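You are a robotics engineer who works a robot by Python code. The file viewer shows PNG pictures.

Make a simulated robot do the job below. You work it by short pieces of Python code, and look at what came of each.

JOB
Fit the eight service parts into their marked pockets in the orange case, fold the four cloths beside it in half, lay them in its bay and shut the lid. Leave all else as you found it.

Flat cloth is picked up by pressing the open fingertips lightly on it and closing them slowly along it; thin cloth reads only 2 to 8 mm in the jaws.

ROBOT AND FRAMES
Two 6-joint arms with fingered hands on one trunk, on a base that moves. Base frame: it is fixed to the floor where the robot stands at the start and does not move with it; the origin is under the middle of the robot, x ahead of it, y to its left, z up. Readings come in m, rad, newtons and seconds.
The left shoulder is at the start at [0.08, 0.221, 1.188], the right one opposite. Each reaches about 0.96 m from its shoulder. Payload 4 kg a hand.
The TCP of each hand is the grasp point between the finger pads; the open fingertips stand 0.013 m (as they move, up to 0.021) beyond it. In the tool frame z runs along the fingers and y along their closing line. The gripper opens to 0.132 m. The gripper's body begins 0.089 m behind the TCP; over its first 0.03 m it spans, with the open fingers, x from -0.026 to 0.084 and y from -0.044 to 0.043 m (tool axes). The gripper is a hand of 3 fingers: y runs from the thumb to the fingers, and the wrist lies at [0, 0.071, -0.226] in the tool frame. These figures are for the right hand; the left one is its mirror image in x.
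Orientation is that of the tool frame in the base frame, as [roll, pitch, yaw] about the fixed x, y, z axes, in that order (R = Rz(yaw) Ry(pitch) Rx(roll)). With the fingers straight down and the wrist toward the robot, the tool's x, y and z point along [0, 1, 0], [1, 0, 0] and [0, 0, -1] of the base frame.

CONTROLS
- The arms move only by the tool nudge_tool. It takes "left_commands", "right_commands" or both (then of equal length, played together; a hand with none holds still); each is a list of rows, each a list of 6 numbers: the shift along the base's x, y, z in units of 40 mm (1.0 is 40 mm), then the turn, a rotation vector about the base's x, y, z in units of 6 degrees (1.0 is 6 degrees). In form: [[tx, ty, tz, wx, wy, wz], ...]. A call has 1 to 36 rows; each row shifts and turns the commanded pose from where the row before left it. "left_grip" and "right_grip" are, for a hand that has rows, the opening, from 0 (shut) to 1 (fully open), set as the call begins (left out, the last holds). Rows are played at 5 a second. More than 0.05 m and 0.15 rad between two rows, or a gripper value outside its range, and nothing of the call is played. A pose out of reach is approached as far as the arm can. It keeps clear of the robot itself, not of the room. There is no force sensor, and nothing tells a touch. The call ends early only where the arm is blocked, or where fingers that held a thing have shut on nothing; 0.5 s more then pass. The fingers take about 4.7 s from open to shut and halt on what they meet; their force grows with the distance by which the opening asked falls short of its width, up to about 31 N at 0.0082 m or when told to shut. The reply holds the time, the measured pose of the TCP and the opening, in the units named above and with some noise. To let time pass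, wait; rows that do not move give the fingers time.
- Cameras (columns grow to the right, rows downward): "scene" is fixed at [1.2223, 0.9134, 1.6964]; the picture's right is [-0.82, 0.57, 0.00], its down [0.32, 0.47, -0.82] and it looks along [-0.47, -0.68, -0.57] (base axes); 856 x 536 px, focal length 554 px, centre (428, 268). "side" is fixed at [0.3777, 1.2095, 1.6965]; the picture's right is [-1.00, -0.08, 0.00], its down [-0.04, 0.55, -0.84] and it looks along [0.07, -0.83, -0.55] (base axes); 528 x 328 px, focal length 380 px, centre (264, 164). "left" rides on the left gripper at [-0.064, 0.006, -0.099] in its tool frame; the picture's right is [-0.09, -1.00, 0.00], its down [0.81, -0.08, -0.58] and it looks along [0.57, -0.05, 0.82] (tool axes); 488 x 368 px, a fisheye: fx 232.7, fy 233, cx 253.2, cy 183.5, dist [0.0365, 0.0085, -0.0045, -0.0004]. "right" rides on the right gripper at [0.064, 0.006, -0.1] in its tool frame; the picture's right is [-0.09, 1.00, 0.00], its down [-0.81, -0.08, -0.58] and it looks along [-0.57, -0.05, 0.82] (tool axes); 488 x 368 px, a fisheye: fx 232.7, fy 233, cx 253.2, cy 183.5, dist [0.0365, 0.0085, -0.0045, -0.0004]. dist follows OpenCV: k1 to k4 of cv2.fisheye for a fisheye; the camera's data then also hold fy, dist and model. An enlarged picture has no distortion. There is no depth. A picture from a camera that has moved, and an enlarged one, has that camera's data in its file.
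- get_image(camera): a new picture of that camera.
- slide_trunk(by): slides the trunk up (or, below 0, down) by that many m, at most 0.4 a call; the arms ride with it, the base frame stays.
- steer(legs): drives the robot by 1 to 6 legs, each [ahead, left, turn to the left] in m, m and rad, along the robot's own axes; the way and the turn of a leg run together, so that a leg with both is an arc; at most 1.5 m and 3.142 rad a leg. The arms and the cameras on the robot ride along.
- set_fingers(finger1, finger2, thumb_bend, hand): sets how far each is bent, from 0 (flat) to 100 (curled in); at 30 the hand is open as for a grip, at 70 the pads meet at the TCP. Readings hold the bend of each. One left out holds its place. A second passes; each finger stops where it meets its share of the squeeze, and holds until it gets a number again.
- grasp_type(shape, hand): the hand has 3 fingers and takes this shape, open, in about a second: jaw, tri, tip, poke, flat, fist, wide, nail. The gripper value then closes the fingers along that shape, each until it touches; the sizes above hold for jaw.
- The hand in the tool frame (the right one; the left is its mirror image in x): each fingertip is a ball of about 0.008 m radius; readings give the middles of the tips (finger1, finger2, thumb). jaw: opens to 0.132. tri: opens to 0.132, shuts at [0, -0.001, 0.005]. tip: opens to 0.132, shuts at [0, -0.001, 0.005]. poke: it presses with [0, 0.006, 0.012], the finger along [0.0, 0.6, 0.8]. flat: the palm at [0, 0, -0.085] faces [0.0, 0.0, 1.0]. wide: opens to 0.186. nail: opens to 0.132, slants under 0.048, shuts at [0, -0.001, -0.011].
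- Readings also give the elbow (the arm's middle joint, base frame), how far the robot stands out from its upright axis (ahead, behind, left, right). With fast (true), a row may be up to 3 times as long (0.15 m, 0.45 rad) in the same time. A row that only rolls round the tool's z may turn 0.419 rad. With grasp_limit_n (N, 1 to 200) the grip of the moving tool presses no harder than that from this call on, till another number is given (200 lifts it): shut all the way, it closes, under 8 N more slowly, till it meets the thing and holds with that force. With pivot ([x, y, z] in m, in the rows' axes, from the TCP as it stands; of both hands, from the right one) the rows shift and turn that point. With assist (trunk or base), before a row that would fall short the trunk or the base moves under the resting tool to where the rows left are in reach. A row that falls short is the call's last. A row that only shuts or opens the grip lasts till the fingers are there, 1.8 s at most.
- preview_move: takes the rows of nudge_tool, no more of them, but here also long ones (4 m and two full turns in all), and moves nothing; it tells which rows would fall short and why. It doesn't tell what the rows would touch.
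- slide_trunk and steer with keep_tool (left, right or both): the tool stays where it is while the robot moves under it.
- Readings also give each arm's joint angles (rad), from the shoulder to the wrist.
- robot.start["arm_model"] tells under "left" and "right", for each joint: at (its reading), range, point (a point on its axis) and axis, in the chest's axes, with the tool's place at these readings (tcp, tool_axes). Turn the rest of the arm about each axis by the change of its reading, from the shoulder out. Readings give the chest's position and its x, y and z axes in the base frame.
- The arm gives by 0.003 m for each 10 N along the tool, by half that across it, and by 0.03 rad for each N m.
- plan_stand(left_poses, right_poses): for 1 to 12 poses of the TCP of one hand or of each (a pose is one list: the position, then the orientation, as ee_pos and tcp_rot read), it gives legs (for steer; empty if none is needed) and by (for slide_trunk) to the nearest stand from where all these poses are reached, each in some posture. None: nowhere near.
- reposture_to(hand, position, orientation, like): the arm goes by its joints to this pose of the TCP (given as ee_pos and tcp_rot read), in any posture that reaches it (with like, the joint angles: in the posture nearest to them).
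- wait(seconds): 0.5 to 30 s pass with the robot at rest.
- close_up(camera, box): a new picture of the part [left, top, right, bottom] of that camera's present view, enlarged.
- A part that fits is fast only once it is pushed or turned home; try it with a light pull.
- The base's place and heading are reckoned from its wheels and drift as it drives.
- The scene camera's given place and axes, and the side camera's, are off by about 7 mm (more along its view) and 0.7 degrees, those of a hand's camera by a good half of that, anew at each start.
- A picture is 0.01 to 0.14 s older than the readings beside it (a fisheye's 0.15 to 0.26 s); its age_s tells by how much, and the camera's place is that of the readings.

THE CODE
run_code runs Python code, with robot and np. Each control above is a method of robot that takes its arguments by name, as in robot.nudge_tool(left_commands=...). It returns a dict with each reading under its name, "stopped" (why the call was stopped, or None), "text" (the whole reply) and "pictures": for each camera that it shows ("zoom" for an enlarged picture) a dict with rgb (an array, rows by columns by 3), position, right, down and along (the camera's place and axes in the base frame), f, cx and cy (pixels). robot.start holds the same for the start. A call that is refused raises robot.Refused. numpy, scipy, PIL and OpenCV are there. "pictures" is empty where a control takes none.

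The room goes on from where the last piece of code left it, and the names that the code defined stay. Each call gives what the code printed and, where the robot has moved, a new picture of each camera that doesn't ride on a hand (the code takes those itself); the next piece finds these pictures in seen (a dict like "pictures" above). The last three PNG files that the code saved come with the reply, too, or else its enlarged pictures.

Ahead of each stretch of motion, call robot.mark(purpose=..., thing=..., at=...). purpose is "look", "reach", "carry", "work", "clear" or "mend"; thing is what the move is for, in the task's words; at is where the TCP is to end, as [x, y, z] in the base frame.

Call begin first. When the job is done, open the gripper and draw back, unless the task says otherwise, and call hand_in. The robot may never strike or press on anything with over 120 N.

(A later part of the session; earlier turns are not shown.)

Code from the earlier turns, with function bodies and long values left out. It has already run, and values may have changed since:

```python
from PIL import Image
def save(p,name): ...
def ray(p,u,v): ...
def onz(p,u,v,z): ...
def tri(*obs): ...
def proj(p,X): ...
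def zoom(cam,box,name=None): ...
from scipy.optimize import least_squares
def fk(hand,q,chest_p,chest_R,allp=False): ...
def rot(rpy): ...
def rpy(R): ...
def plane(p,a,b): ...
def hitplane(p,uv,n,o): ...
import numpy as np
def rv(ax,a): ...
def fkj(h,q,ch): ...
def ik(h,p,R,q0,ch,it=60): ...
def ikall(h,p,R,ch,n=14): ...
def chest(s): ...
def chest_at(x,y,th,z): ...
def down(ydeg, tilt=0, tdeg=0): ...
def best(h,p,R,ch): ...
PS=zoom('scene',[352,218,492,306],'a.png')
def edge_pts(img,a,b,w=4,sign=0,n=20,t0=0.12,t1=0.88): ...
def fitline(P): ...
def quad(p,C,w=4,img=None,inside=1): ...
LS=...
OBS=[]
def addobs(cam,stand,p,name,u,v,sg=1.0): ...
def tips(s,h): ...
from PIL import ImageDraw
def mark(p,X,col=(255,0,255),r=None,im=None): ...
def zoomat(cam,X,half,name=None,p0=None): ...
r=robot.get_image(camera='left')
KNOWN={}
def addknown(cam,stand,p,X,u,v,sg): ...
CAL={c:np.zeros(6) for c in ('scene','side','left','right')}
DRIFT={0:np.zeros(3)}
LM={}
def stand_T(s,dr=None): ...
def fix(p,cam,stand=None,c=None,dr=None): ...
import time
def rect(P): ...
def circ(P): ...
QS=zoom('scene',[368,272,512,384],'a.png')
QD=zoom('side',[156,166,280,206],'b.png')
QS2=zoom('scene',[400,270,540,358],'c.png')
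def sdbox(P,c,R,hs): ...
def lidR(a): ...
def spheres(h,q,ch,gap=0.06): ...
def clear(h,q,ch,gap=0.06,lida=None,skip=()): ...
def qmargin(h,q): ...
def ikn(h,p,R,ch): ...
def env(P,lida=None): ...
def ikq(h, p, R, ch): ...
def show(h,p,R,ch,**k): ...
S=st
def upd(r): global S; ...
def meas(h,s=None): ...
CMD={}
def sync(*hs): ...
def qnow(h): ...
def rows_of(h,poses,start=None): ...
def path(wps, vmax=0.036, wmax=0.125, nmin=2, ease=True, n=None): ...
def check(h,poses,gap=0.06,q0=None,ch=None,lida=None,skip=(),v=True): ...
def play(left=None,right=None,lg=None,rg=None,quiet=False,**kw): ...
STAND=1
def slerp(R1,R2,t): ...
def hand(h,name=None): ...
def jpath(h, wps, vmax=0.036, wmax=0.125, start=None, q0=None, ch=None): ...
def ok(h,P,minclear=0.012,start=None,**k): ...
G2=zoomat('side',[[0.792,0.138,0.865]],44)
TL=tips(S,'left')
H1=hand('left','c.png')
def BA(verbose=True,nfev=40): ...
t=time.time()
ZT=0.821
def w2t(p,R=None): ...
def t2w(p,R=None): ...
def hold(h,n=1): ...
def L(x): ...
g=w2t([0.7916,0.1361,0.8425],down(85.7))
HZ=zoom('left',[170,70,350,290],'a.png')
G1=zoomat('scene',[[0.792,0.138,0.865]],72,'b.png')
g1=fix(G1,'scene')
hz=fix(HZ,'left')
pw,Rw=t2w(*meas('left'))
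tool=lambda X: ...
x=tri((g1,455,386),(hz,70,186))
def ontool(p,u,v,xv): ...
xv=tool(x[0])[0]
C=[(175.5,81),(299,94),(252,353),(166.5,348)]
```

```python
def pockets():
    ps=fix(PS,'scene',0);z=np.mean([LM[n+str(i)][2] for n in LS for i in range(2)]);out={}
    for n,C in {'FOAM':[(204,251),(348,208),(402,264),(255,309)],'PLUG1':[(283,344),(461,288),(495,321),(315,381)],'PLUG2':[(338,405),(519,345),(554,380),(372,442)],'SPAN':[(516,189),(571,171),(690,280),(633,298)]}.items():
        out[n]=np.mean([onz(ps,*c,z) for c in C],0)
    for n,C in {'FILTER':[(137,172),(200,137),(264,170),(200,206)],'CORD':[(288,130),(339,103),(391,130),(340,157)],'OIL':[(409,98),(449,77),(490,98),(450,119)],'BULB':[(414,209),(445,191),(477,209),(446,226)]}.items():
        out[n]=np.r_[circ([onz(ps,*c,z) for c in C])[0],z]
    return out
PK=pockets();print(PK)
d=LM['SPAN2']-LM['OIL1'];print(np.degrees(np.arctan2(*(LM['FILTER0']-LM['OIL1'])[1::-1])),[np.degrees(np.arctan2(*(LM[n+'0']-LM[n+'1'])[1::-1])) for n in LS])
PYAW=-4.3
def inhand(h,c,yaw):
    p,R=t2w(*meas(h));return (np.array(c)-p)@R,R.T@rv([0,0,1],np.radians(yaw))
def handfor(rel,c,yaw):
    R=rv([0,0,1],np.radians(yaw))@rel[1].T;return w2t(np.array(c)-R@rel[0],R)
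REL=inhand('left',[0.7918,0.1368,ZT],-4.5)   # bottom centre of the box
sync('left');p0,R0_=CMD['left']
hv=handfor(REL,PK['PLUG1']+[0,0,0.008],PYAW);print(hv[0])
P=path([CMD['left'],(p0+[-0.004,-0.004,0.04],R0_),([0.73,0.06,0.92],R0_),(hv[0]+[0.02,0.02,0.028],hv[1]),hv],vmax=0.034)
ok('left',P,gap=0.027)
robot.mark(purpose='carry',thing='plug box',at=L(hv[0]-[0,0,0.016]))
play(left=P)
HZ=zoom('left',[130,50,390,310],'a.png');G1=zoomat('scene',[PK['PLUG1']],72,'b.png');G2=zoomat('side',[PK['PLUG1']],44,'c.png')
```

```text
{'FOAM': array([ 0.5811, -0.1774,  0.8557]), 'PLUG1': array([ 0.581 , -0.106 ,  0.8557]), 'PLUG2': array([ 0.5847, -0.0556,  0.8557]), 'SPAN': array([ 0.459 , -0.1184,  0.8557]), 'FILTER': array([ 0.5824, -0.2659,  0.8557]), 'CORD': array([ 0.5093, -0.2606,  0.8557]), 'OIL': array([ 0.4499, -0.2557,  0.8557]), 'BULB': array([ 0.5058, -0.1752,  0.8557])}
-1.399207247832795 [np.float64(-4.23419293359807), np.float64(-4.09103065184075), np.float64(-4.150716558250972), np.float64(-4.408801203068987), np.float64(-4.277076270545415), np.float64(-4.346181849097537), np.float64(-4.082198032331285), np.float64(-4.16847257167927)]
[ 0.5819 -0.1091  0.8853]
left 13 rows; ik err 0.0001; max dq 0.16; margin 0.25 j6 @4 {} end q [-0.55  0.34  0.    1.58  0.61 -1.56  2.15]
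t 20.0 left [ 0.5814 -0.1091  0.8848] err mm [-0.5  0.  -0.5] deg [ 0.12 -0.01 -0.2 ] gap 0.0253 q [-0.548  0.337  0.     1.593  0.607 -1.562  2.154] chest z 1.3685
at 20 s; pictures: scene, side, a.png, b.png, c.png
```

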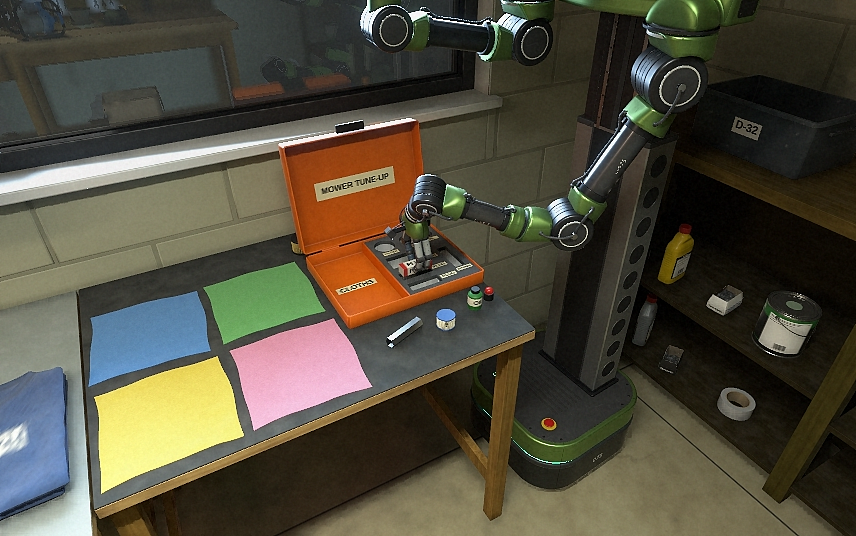

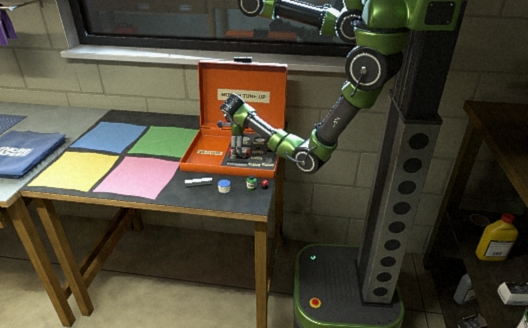

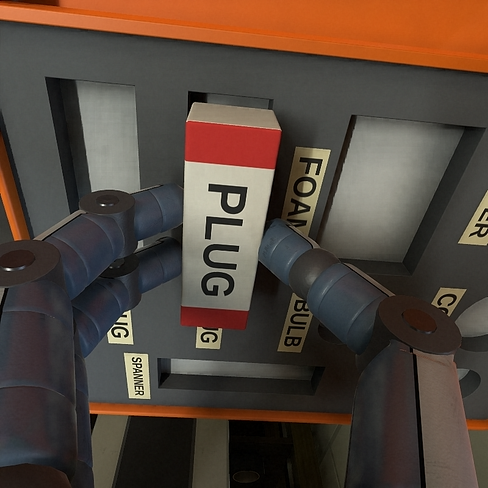

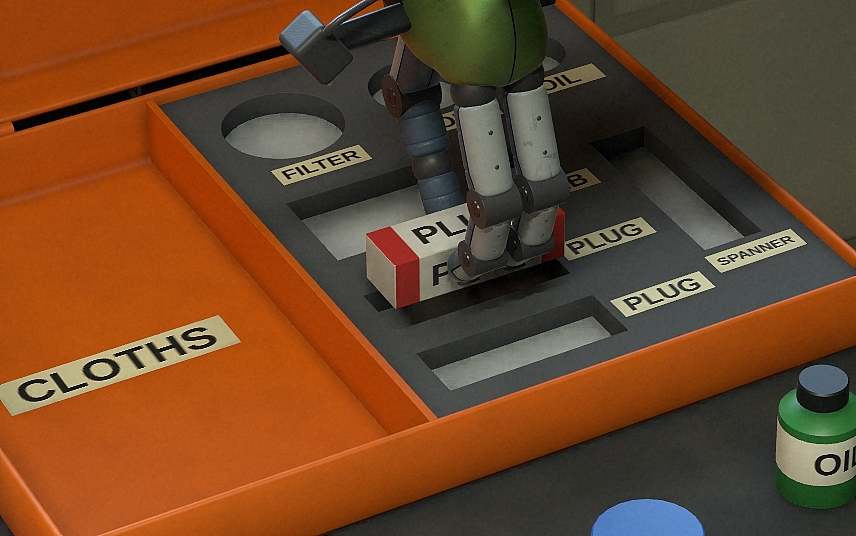

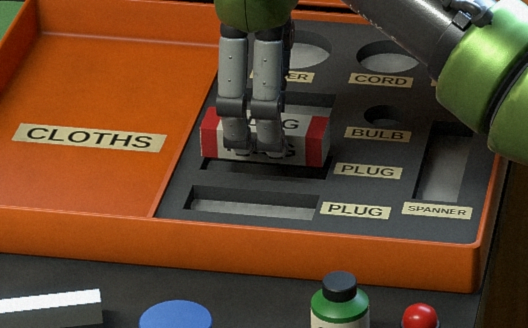

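```python
PC={'FOAM':[(204,251),(348,208),(402,264),(255,309)],'PLUG1':[(283,344),(461,288),(495,321),(315,381)],'PLUG2':[(338,405),(519,345),(554,380),(372,442)],'SPAN':[(516,189),(571,171),(690,280),(633,298)]}
SZ={'FOAM':(.0728,.0525),'PLUG1':(.088,.0303),'PLUG2':(.088,.0303),'SPAN':(.0298,.1028),'FILTER':.0596,'CORD':.0488,'OIL':.039,'BULB':.0291}
def outline(c,sz,yaw=PYAW):
    if np.isscalar(sz): a=np.linspace(0,2*np.pi,49);return np.array(c)+np.c_[np.cos(a),np.sin(a),0*a]*sz/2
    k=np.array([[1,-1,0],[-1,-1,0],[-1,1,0],[1,1,0],[1,-1,0]])*[sz[0]/2,sz[1]/2,0];return np.array(c)+k@rv([0,0,1],np.radians(yaw)).T
def overlay(p,lines,name=None,k=2,crop=None):
    im=Image.fromarray(p['rgb']);im=im.resize((im.width*k,im.height*k),Image.LANCZOS);d=ImageDraw.Draw(im)
    for X,col in lines:
        X=np.array(X);X=np.vstack([np.linspace(a,b,6) for a,b in zip(X,X[1:])])
        if ((X-p['position'])@p['along']).min()>0.01: d.line([tuple(u*k-.5) for u in proj(p,X)],fill=col)
    if crop: im=im.crop([c*k for c in crop])
    if name: im.save(name)
    return im
def pk_lines(): return [(outline(PK[n],SZ[n]),(0,255,0)) for n in PK]
def held(h,rel,sz,ht):
    p,R=t2w(*meas(h));c=p+R@rel[0];Rb=R@rel[1];o=outline([0,0,0],sz,0)
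    return [(c+o@Rb.T,(255,0,255)),(c+(o+[0,0,ht])@Rb.T,(0,255,255))]
ln=pk_lines()+held('left',REL,(.085,.0275),.023)
overlay(fix(HZ,'left'),ln,'a.png');overlay(fix(G1,'scene'),ln,'b.png',3,(300,150,640,400))
```

```text
at 20 s; pictures: a.png, b.png
```

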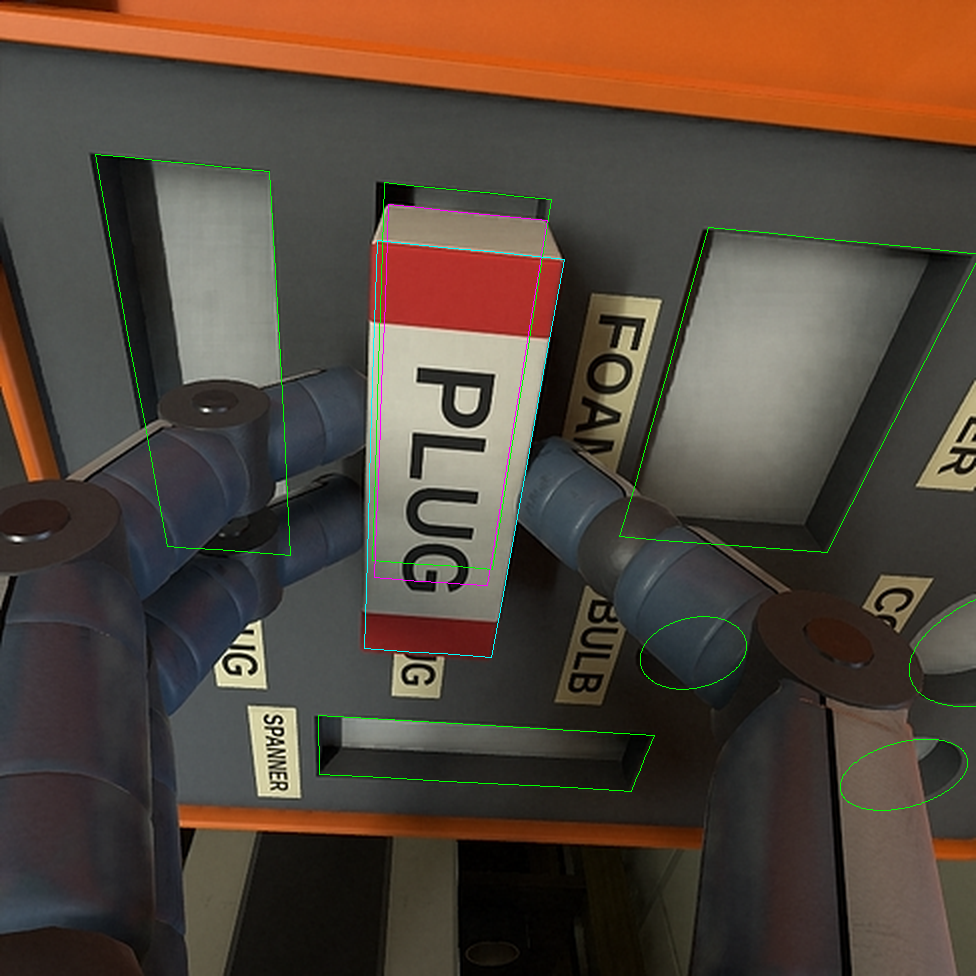

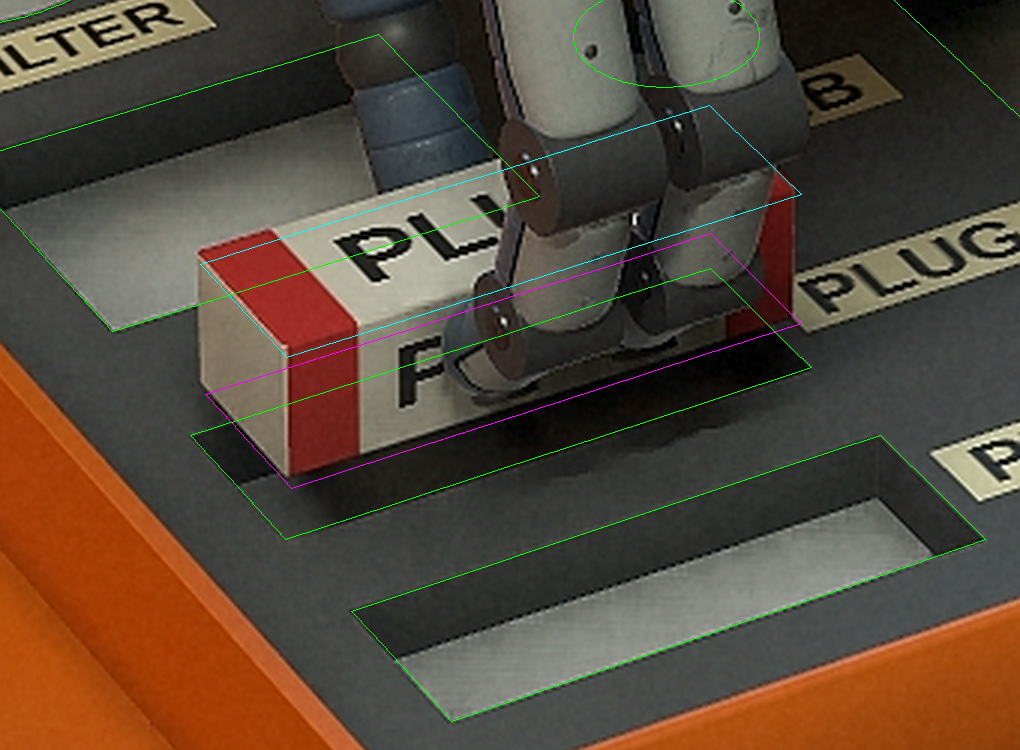

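```python
for n,C in PC.items():
    Q=np.array(C,float)
    for i in range(4): addobs('scene',0,PS,'p'+n+'_%d'%i,*Q[i],0.8)
for n,uv in [('pPLUG2_3',(90,153)),('pPLUG2_0',(269,171)),('pPLUG1_3',(376,182)),('pPLUG1_0',(546,199)),('pFOAM_3',(703,228)),('pFOAM_0',(972,253)),('pFOAM_1',(822,553)),('pSPAN_3',(314,714)),('pSPAN_0',(649,735)),('pSPAN_1',(632,790)),('pSPAN_2',(318,776)),('FOAM0',(661,298)),('FOAM3',(592,293)),('SPAN0',(297,707)),('SPAN3',(247,705)),('SPAN1',(300,798)),('SPAN2',(260,796)),('BULB1',(600,704)),('BULB2',(555,702))]:
    addobs('left',1,HZ,n,uv[0]/2,uv[1]/2,0.7)
BA();PK=pockets();print(PK['PLUG1'])
hz=fix(HZ,'left');g1=fix(G1,'scene')
T=[tri((hz,a[0]/2,a[1]/2),(g1,300+b[0]/3,150+b[1]/3)) for a,b in [((563,260),(198,249)),((372,242),(285,345)),((388,206),(289,476)),((546,221),(201,383))]]
for x in T:print(x)
zt=(T[0][0][2]+T[1][0][2])/2
Cb=[onz(hz,c[0]/2,c[1]/2,zt) for c in [(563,260),(492,658),(364,649),(372,242)]];print('box',rect(Cb))
print('pocket end',onz(hz,376/2,182/2,PK['PLUG1'][2]),onz(hz,546/2,199/2,PK['PLUG1'][2]),outline(PK['PLUG1'],SZ['PLUG1'])[[3,0]])
```

```text
scene [-0.0028 -0.0025  0.0052  0.0022 -0.0084 -0.0032] +- [0.0023 0.0022 0.0017 0.0015 0.0017 0.001 ]
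side [-0.0023  0.0043 -0.0019  0.0007  0.0028  0.0012] +- [0.0027 0.0023 0.0016 0.0015 0.0019 0.0011]
left [ 0.0009 -0.0013 -0.0097  0.0008  0.0019  0.0021] +- [0.0006 0.0006 0.0008 0.0033 0.0032 0.0026]
right [ 0.0013 -0.0015  0.0103 -0.0026  0.0032 -0.0026] +- [0.0017 0.002  0.0023 0.0035 0.0031 0.0025]
drift {0: array([0., 0., 0.]), 1: array([-0.0006,  0.0006,  0.0027])} sd [0.0008 0.0015 0.0021] sd lm [0.0008 0.0012 0.0007]
pose err [0.0006 0.0002 0.0002 0.0002 0.001  0.0003] FILTER0 [ 0.6073 -0.2339  0.856 ] SPAN2 [ 0.4369 -0.0457  0.856 ]
[ 0.5811 -0.1053  0.8561]
(array([ 0.6222, -0.1226,  0.8892]), [0.00016281159218960108, 0.00016281159218961398])
(array([ 0.6242, -0.0954,  0.8887]), [6.612098997931686e-05, 6.612098997927553e-05])
(array([ 0.624 , -0.0958,  0.8653]), [0.00010747406146497944, 0.00010747406146489998])
(array([ 0.6222, -0.1229,  0.8654]), [3.25862701047044e-05, 3.2586270104502935e-05])
box c [ 0.5821 -0.106   0.889 ]  a 0.0827 @175.8  b 0.0272 @85.4
pocket end [ 0.6262 -0.0931  0.8561] [ 0.6239 -0.1237  0.8561] [[ 0.6261 -0.0934  0.8561]
 [ 0.6238 -0.1237  0.8561]]
at 20 s; pictures: none, as the robot has not moved
```

```python
sync('left');p0,R0_=CMD['left']
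tg=p0+[-0.0005,0.0007,-0.0142]
play(left=[(p0+[-0.0005,0.0007,-0.005],R0_),(p0+[-0.0005,0.0007,-0.010],R0_),(tg,R0_)])
robot.mark(purpose='clear',thing='plug box',at=L(tg+[0,0,0.04]))
play(left=hold('left'),lg=0.30)
HZ=zoom('left',[130,50,390,310]);G1=zoomat('scene',[PK['PLUG1']],72)
ln=pk_lines();overlay(fix(HZ,'left'),ln,'a.png');overlay(fix(G1,'scene'),ln,'b.png',3,(300,150,640,400))
```

```text
t 21.1 left [ 0.5813 -0.1082  0.8709] err mm [0.4 0.2 0.3] deg [0. 0. 0.] gap 0.0253 q [-0.546  0.326  0.     1.566  0.607 -1.534  2.131] chest z 1.3686
t 22.2 left [ 0.5812 -0.1081  0.871 ] err mm [0.3 0.3 0.4] deg [0. 0. 0.] gap 0.0393 q [-0.546  0.326  0.     1.567  0.607 -1.534  2.133] chest z 1.3686
at 22 s; pictures: scene, side, a.png, b.png
```

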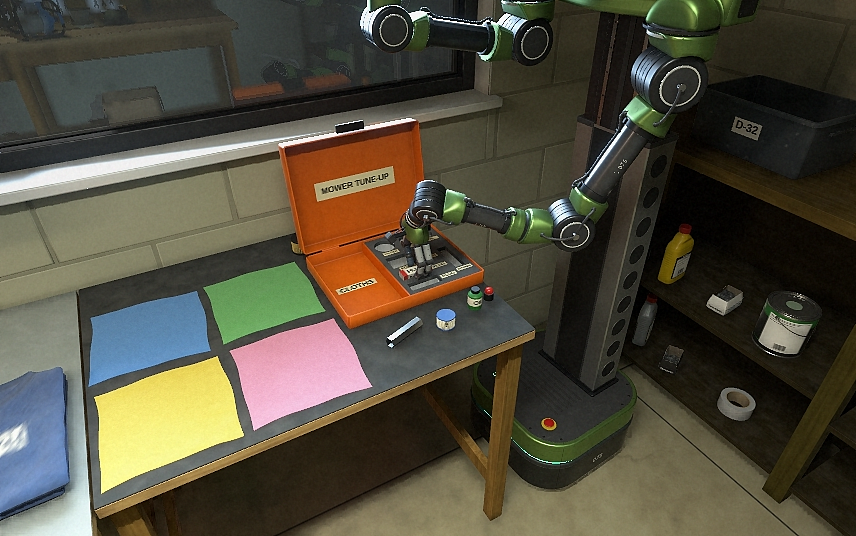

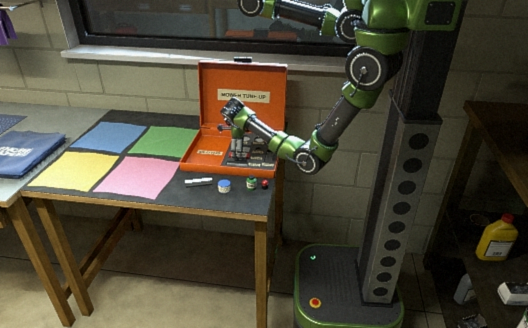

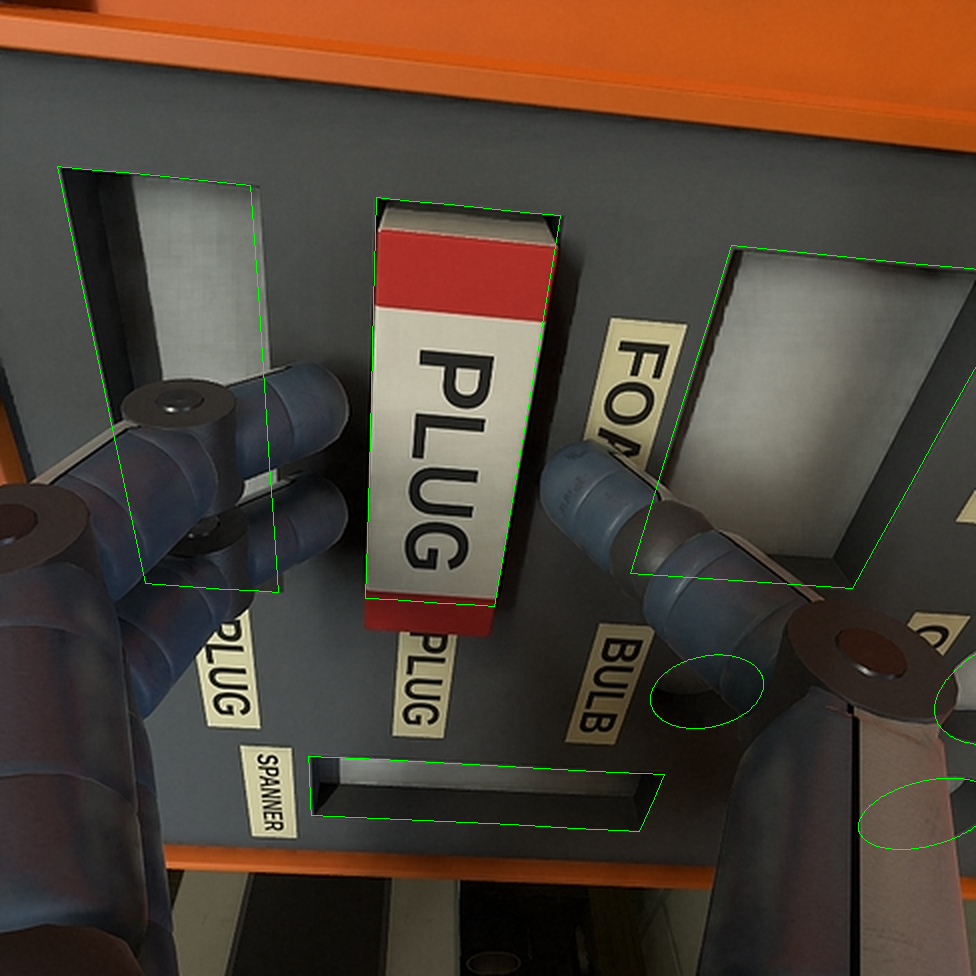

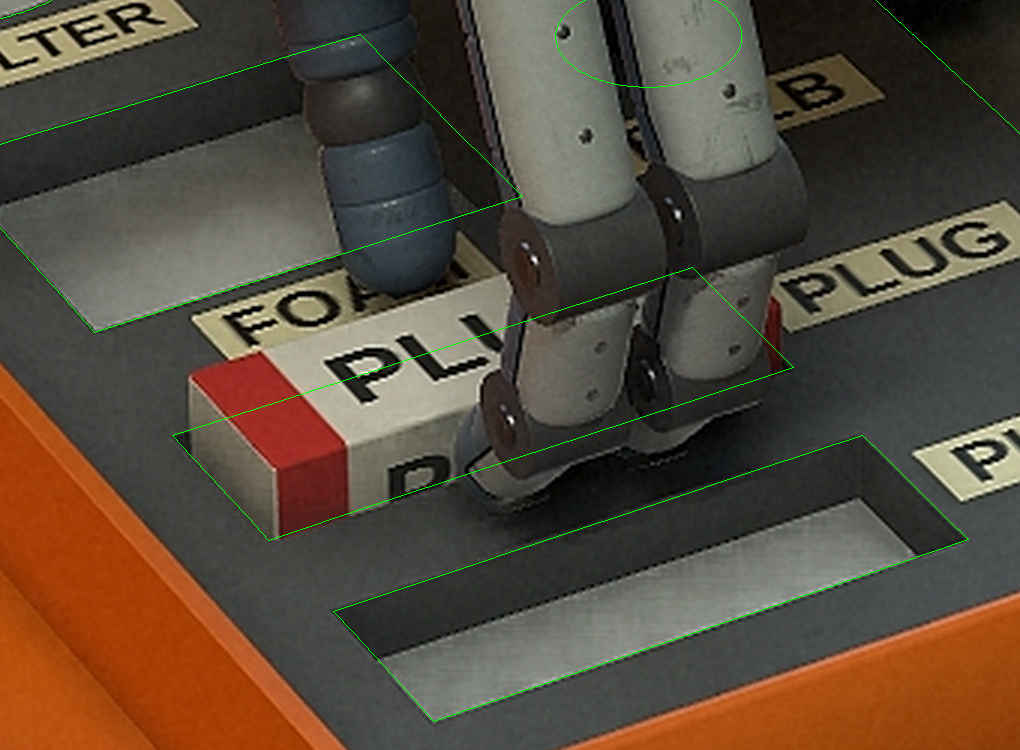

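```python
qs=fix(QS,'scene',0);qd=fix(QD,'side',0);qs2=fix(QS2,'scene',0)
cord=tri((qs2,282,274),(qd,291,152))[0];oil=tri((qs2,462,113),(qd,407,123.5))[0];bulb=tri((qs2,544,127),(qd,464,152))[0];print(cord,oil,bulb)
ZT=0.8215
sync('left');p0,R0_=CMD['left']
g=w2t(cord+[0,-0.001,-0.0045],down(88))
P=path([CMD['left'],(p0+[0,0.003,0.028],R0_),([0.60,0.0,0.905],g[1]),(g[0]+[0,-0.003,0.04],g[1]),g],vmax=0.03)
ok('left',P,gap=0.066)
robot.mark(purpose='reach',thing='cord reel',at=L(g[0]))
play(left=P,lg=0.5)
HZ=zoom('left',[130,50,390,310]);overlay(fix(HZ,'left'),[(outline(cord,0.046),(255,0,255))],'a.png')
```

```text
[0.6138 0.0785 0.8527] [0.5126 0.0615 0.8776] [0.4629 0.0559 0.8458]
left 11 rows; ik err 0.0000; max dq 0.06; margin 0.21 j6 @7 {} end q [-0.16  0.23  0.    1.63  0.7  -1.72  1.85]
t 24.9 left [0.6152 0.0761 0.8482] err mm [0.6 0.7 0. ] deg [-0.21 -0.16 -0.12] gap 0.0655 q [-0.157  0.222  0.     1.648  0.705 -1.719  1.848] chest z 1.3686
at 25 s; pictures: scene, side, a.png
```

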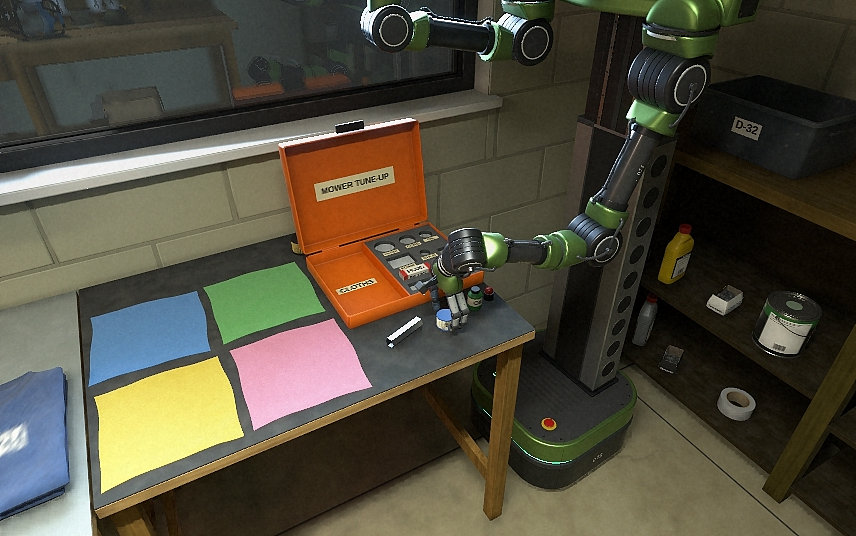

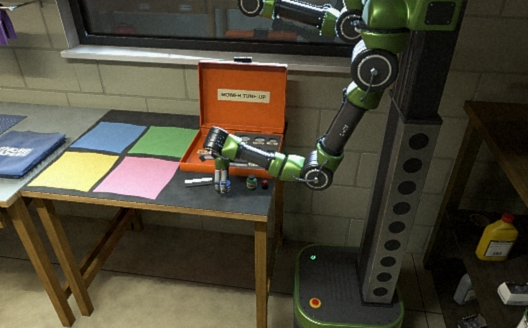

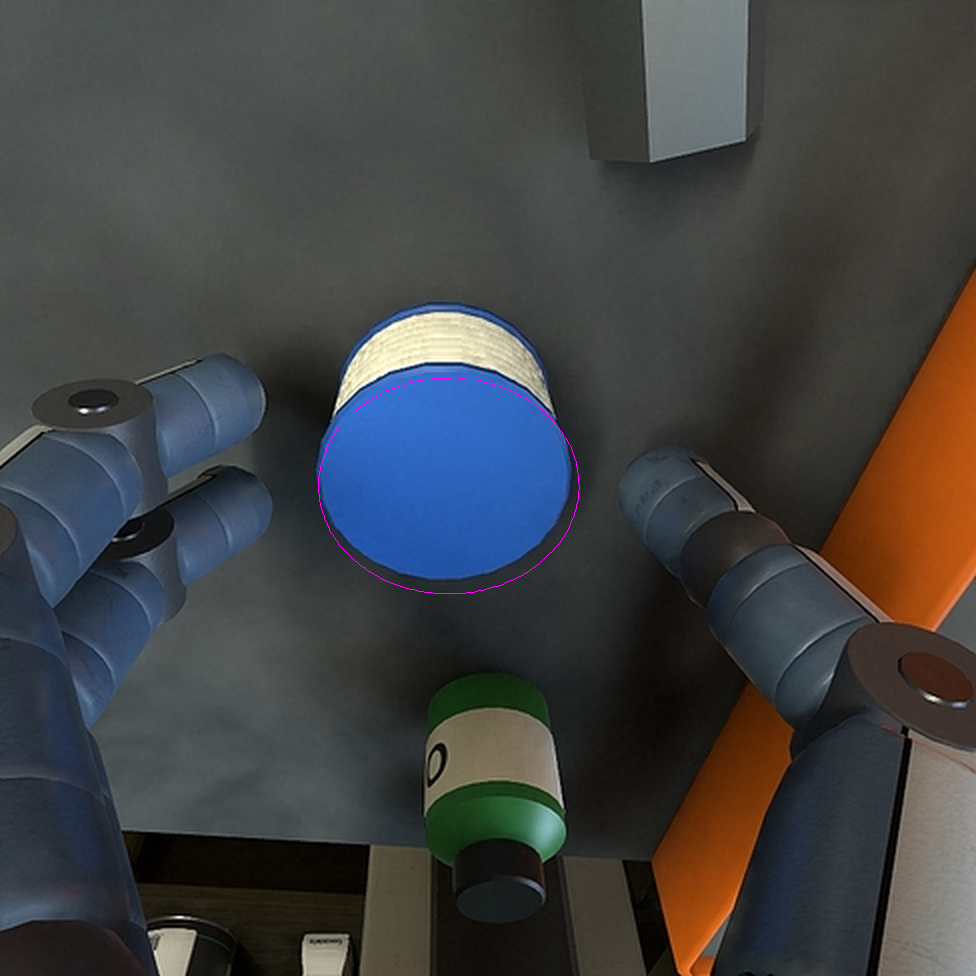

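```python
time.sleep(0.35)
r=robot.close_up(camera='left',box=[130,50,390,310]);print(r['text'],r['taken']);HZ=r['pictures']['zoom'];print(HZ['position'])
overlay(fix(HZ,'left'),[(outline(cord,0.046),(255,0,255))],'a.png')
```

```text
Traceback (most recent call last):
  File "code34", line 2, in <module>
    r=robot.close_up(camera='left',box=[130,50,390,310]);print(r['text'],r['taken']);HZ=r['pictures']['zoom'];print(HZ['position'])
                                                                         ~^^^^^^^^^
KeyError: 'taken'
at 25 s; pictures: 075_zoom.png
```

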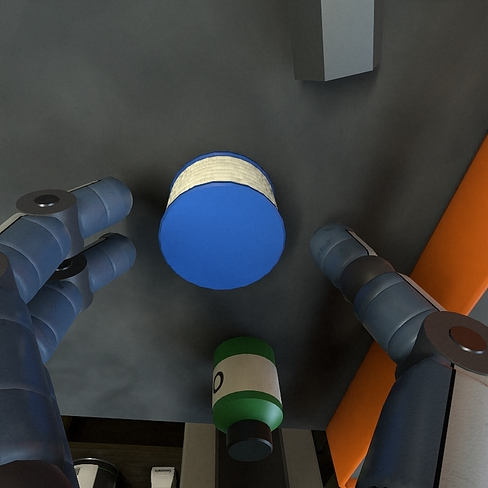

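```python
HZ=r['pictures']['zoom'];hz=fix(HZ,'left')
E=[(319,470),(570,470),(445,367),(445,579),(356,395),(535,395),(356,546),(534,546)]
for z in (0.849,0.851,0.8527): print(z,circ([onz(hz,u/2,v/2,z) for u,v in E]), circ([onz(qs2,*c,z) for c in [(223.5,274),(282,236),(340.5,274),(282,312)]])[:2])
print(tri((hz,249.5,449),(qs2,462,113)),tri((hz,249.5,449),(qd,407,123.5)),oil)
play(left=hold('left'),lg=0,grasp_limit_n=10);print(S['left_fingertips'])
HZ=zoom('left',[130,50,390,310]);overlay(fix(HZ,'left'),[(outline(cord,0.046),(255,0,255))],'a.png')
G1=zoomat('scene',[cord],72);overlay(fix(G1,'scene'),[(outline(cord,0.046),(255,0,255))],'b.png',3,(300,150,640,400))
```

```text
0.849 (array([0.6146, 0.0793]), np.float64(0.04541810558133913), np.float64(0.00021952575635305165)) (array([0.6113, 0.075 ]), np.float64(0.04650570408021696))
0.851 (array([0.6159, 0.0794]), np.float64(0.04456308732389344), np.float64(0.00021539307562467447)) (array([0.6127, 0.077 ]), np.float64(0.04639582431177515))
0.8527 (array([0.617 , 0.0794]), np.float64(0.04383632180509623), np.float64(0.00021188029700554446)) (array([0.6139, 0.0787]), np.float64(0.04630242650856181))
(array([0.5118, 0.0606, 0.8742]), [0.0023857401246166043, 0.002385740124616555]) (array([0.5135, 0.0608, 0.8745]), [0.0019236926746568864, 0.0019236926746568838]) [0.5126 0.0615 0.8776]
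t 26.6 left [0.6151 0.0758 0.8482] err mm [0.5 0.4 0. ] deg [-0.21 -0.16 -0.12] gap 0.0407 q [-0.157  0.22   0.     1.648  0.705 -1.717  1.85 ] chest z 1.3685
[[-0.0122, 0.0276, 0.0054], [0.012, 0.0281, 0.0056], [0.0001, -0.0279, 0.0041]]
at 27 s; pictures: scene, side, a.png, b.png
```

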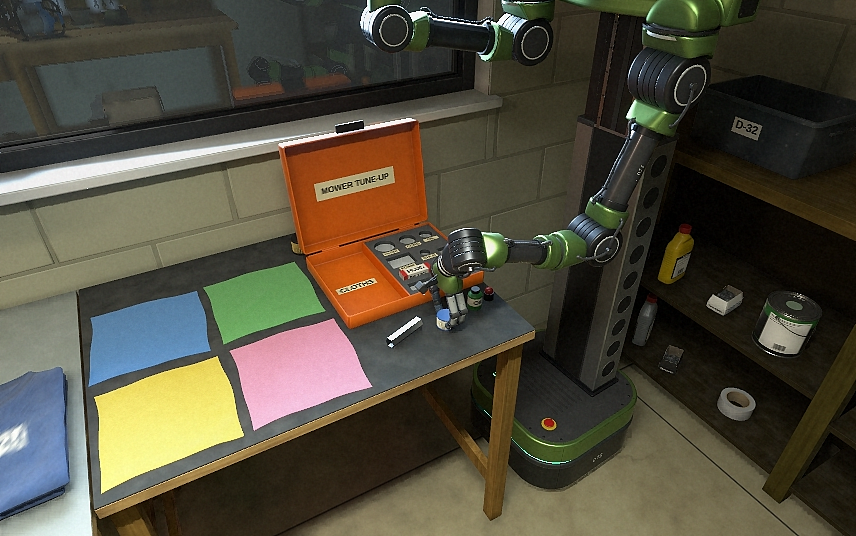

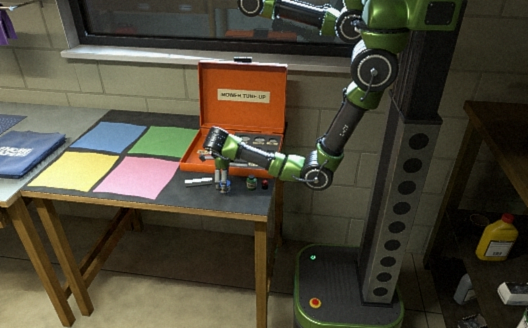

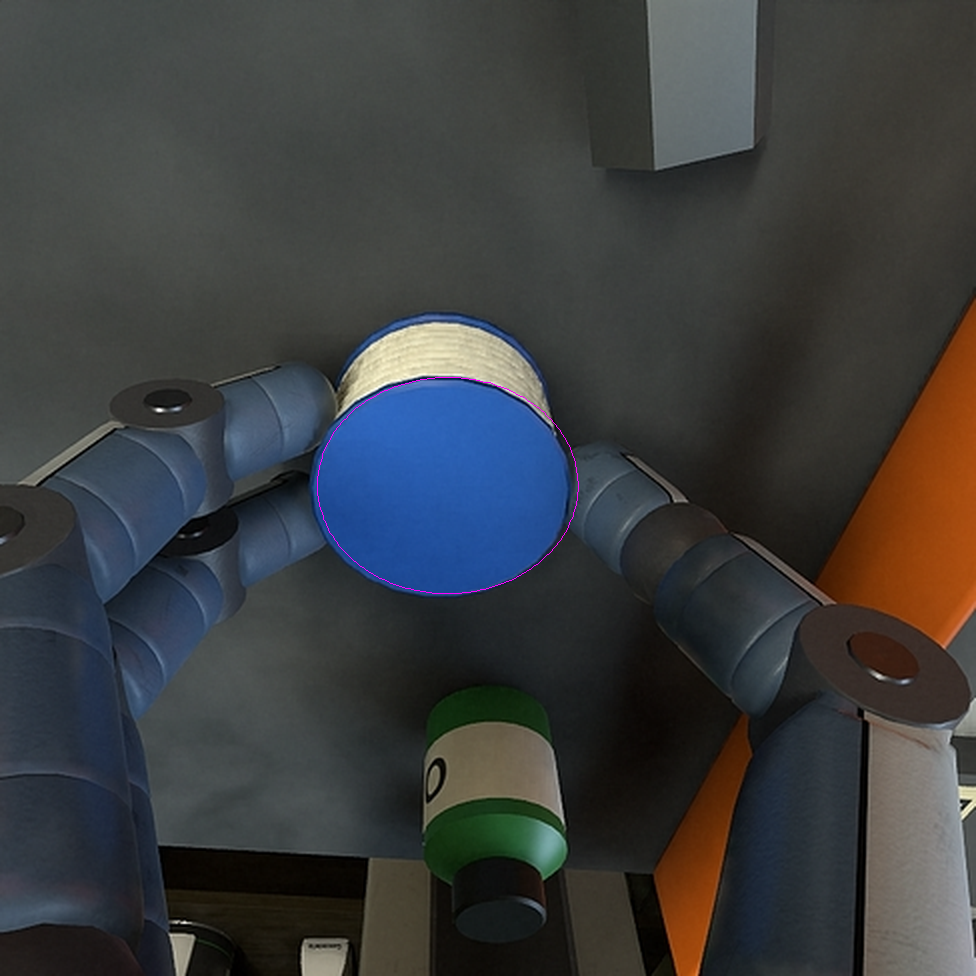

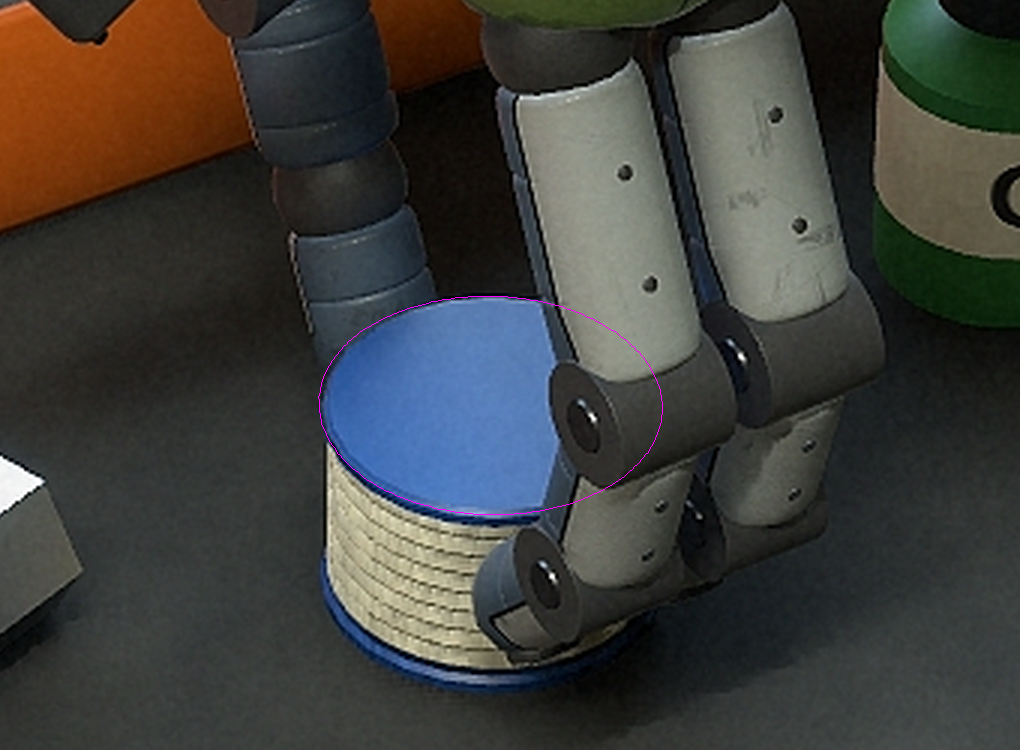

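```python
hz=fix(HZ,'left')
c,dm,_=circ([onz(hz,u/2,v/2,cord[2]) for u,v in [(311,486),(571,486),(441,381),(441,597)]]);print(c,dm)
REL=inhand('left',[c[0],c[1],ZT],0);HC=cord[2]-ZT
sync('left');p0,R0_=CMD['left']
hv=handfor(REL,PK['CORD']+[0,0,0.006],0);print(hv[0])
P=path([CMD['left'],(p0+[0,-0.004,0.04],R0_),([0.585,-0.03,0.925],R0_),([0.535,-0.18,0.92],R0_),(hv[0]+[0.002,0.006,0.014],hv[1]),hv],vmax=0.036)
P+=[P[-1]]
ok('left',P,gap=0.043,minclear=0.005)
robot.mark(purpose='carry',thing='cord reel',at=L(hv[0]-[0,0,0.016]))
play(left=P)
def look2(h,X,ln,box=[130,50,390,310]):
    global HZ,G1,G2
    HZ=zoom(h,box);G1=zoomat('scene',[X],72);G2=zoomat('side',[X],44)
    overlay(fix(HZ,h),ln,'a.png');overlay(fix(G1,'scene'),ln,'b.png',3,(260,130,600,400));overlay(fix(G2,'side'),ln,'c.png',3,(120,60,400,260))
look2('left',PK['CORD'],pk_lines()+held('left',REL,.0457,HC))
```

```text
[0.6131 0.0797] 0.046052121634016244
[ 0.5105 -0.2631  0.8888]
left 15 rows; ik err 0.0000; max dq 0.08; margin 0.21 j6 @1 {'lid': (0.008, 'fing', 14)} end q [-0.86  0.46  0.    1.4   0.46 -1.34  2.41]
t 29.9 left [ 0.5103 -0.2634  0.8882] err mm [-0.2 -0.3 -0.6] deg [ 0.11 -0.    0.  ] gap 0.0407 q [-0.867  0.459  0.     1.415  0.461 -1.34   2.416] chest z 1.3686
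at 30 s; pictures: scene, side, a.png, b.png, c.png
```

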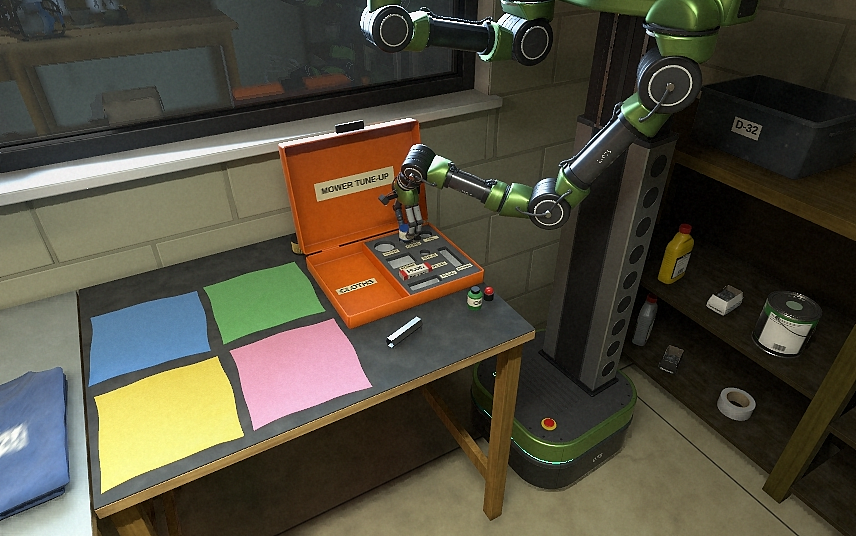

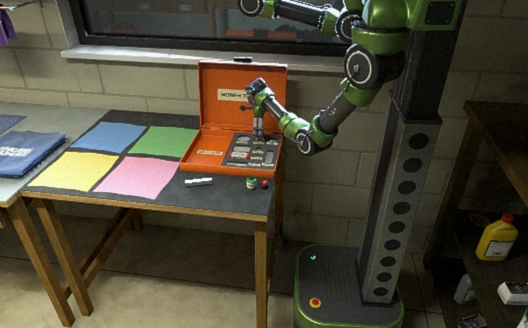

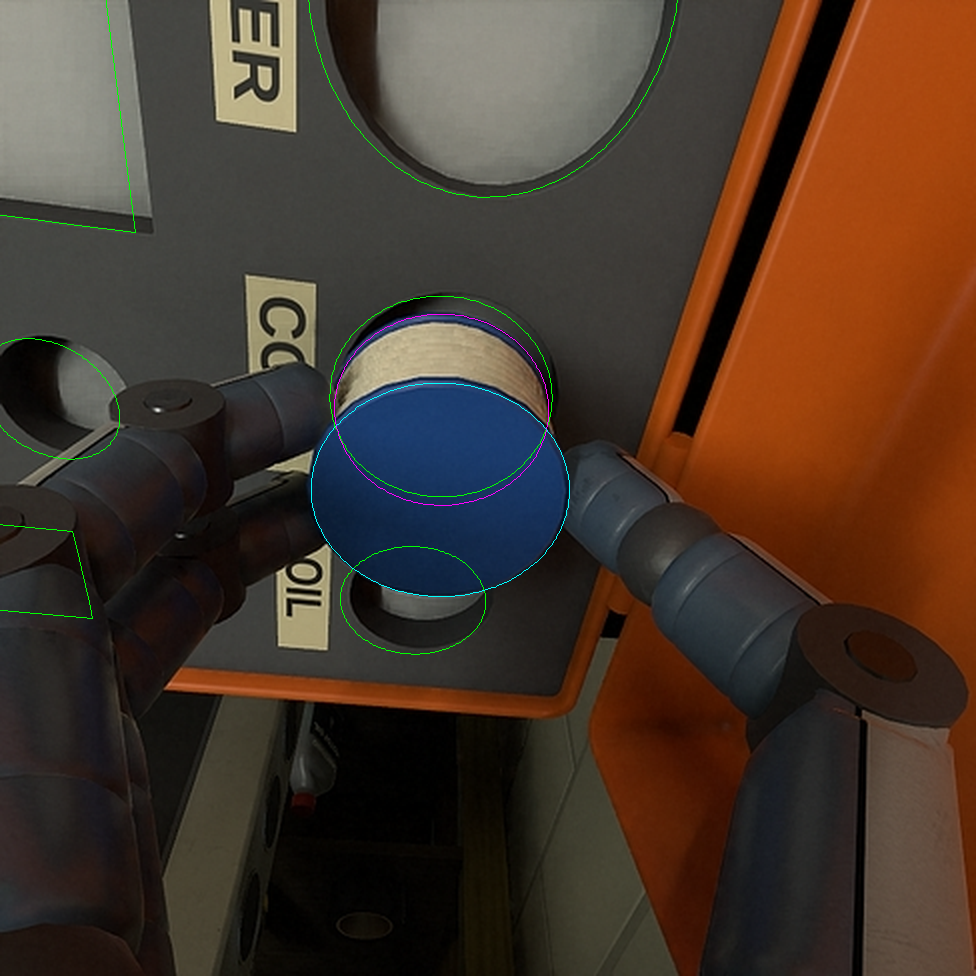

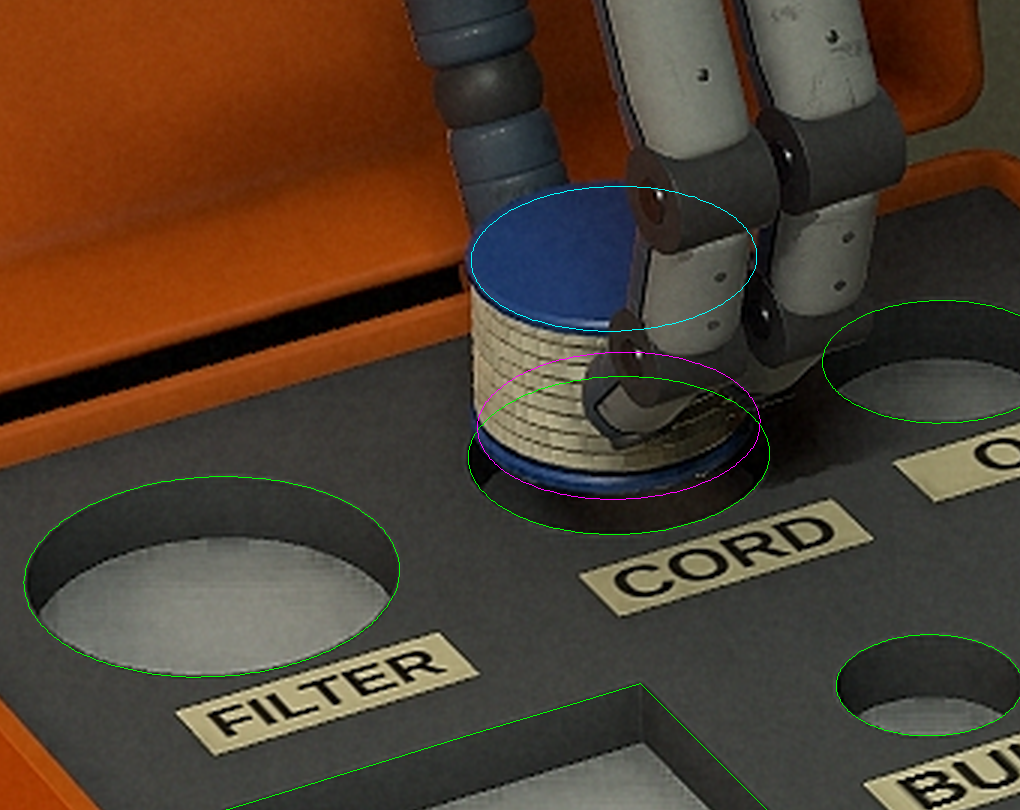

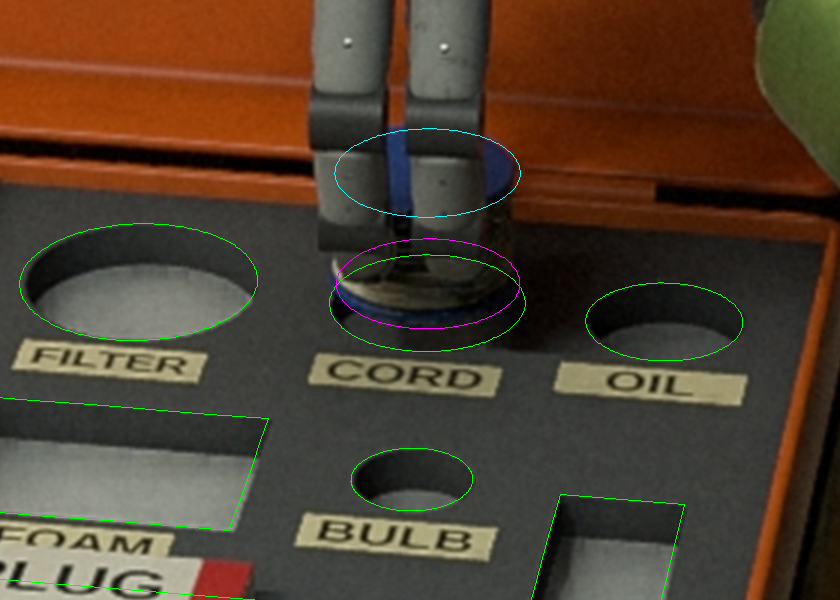

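```python
sync('left');p0,R0_=CMD['left']
d=np.array([-0.001,-0.0002,0]);tg=p0+d+[0,0,-0.0165]
play(left=[(p0+d+[0,0,-0.004],R0_),(p0+d+[0,0,-0.009],R0_),(p0+d+[0,0,-0.0135],R0_),(tg,R0_)])
robot.mark(purpose='clear',thing='cord reel',at=L(tg+[0,0,0.04]))
play(left=hold('left'),lg=0.41)
look2('left',PK['CORD'],pk_lines()+[(outline(PK['CORD']+[0,0,HC-0.0115],0.0457),(0,255,255))])
```

```text
t 31.1 left [ 0.5092 -0.2636  0.8721] err mm [-0.1  0.   0.4] deg [-0.11  0.   -0.  ] gap 0.0407 q [-0.869  0.449  0.     1.384  0.464 -1.3    2.398] chest z 1.3686
t 32.3 left [ 0.5092 -0.2635  0.8722] err mm [-0.1  0.1  0.5] deg [-0.11  0.   -0.  ] gap 0.0538 q [-0.869  0.449  0.     1.384  0.464 -1.3    2.398] chest z 1.3686
at 32 s; pictures: scene, side, a.png, b.png, c.png
```

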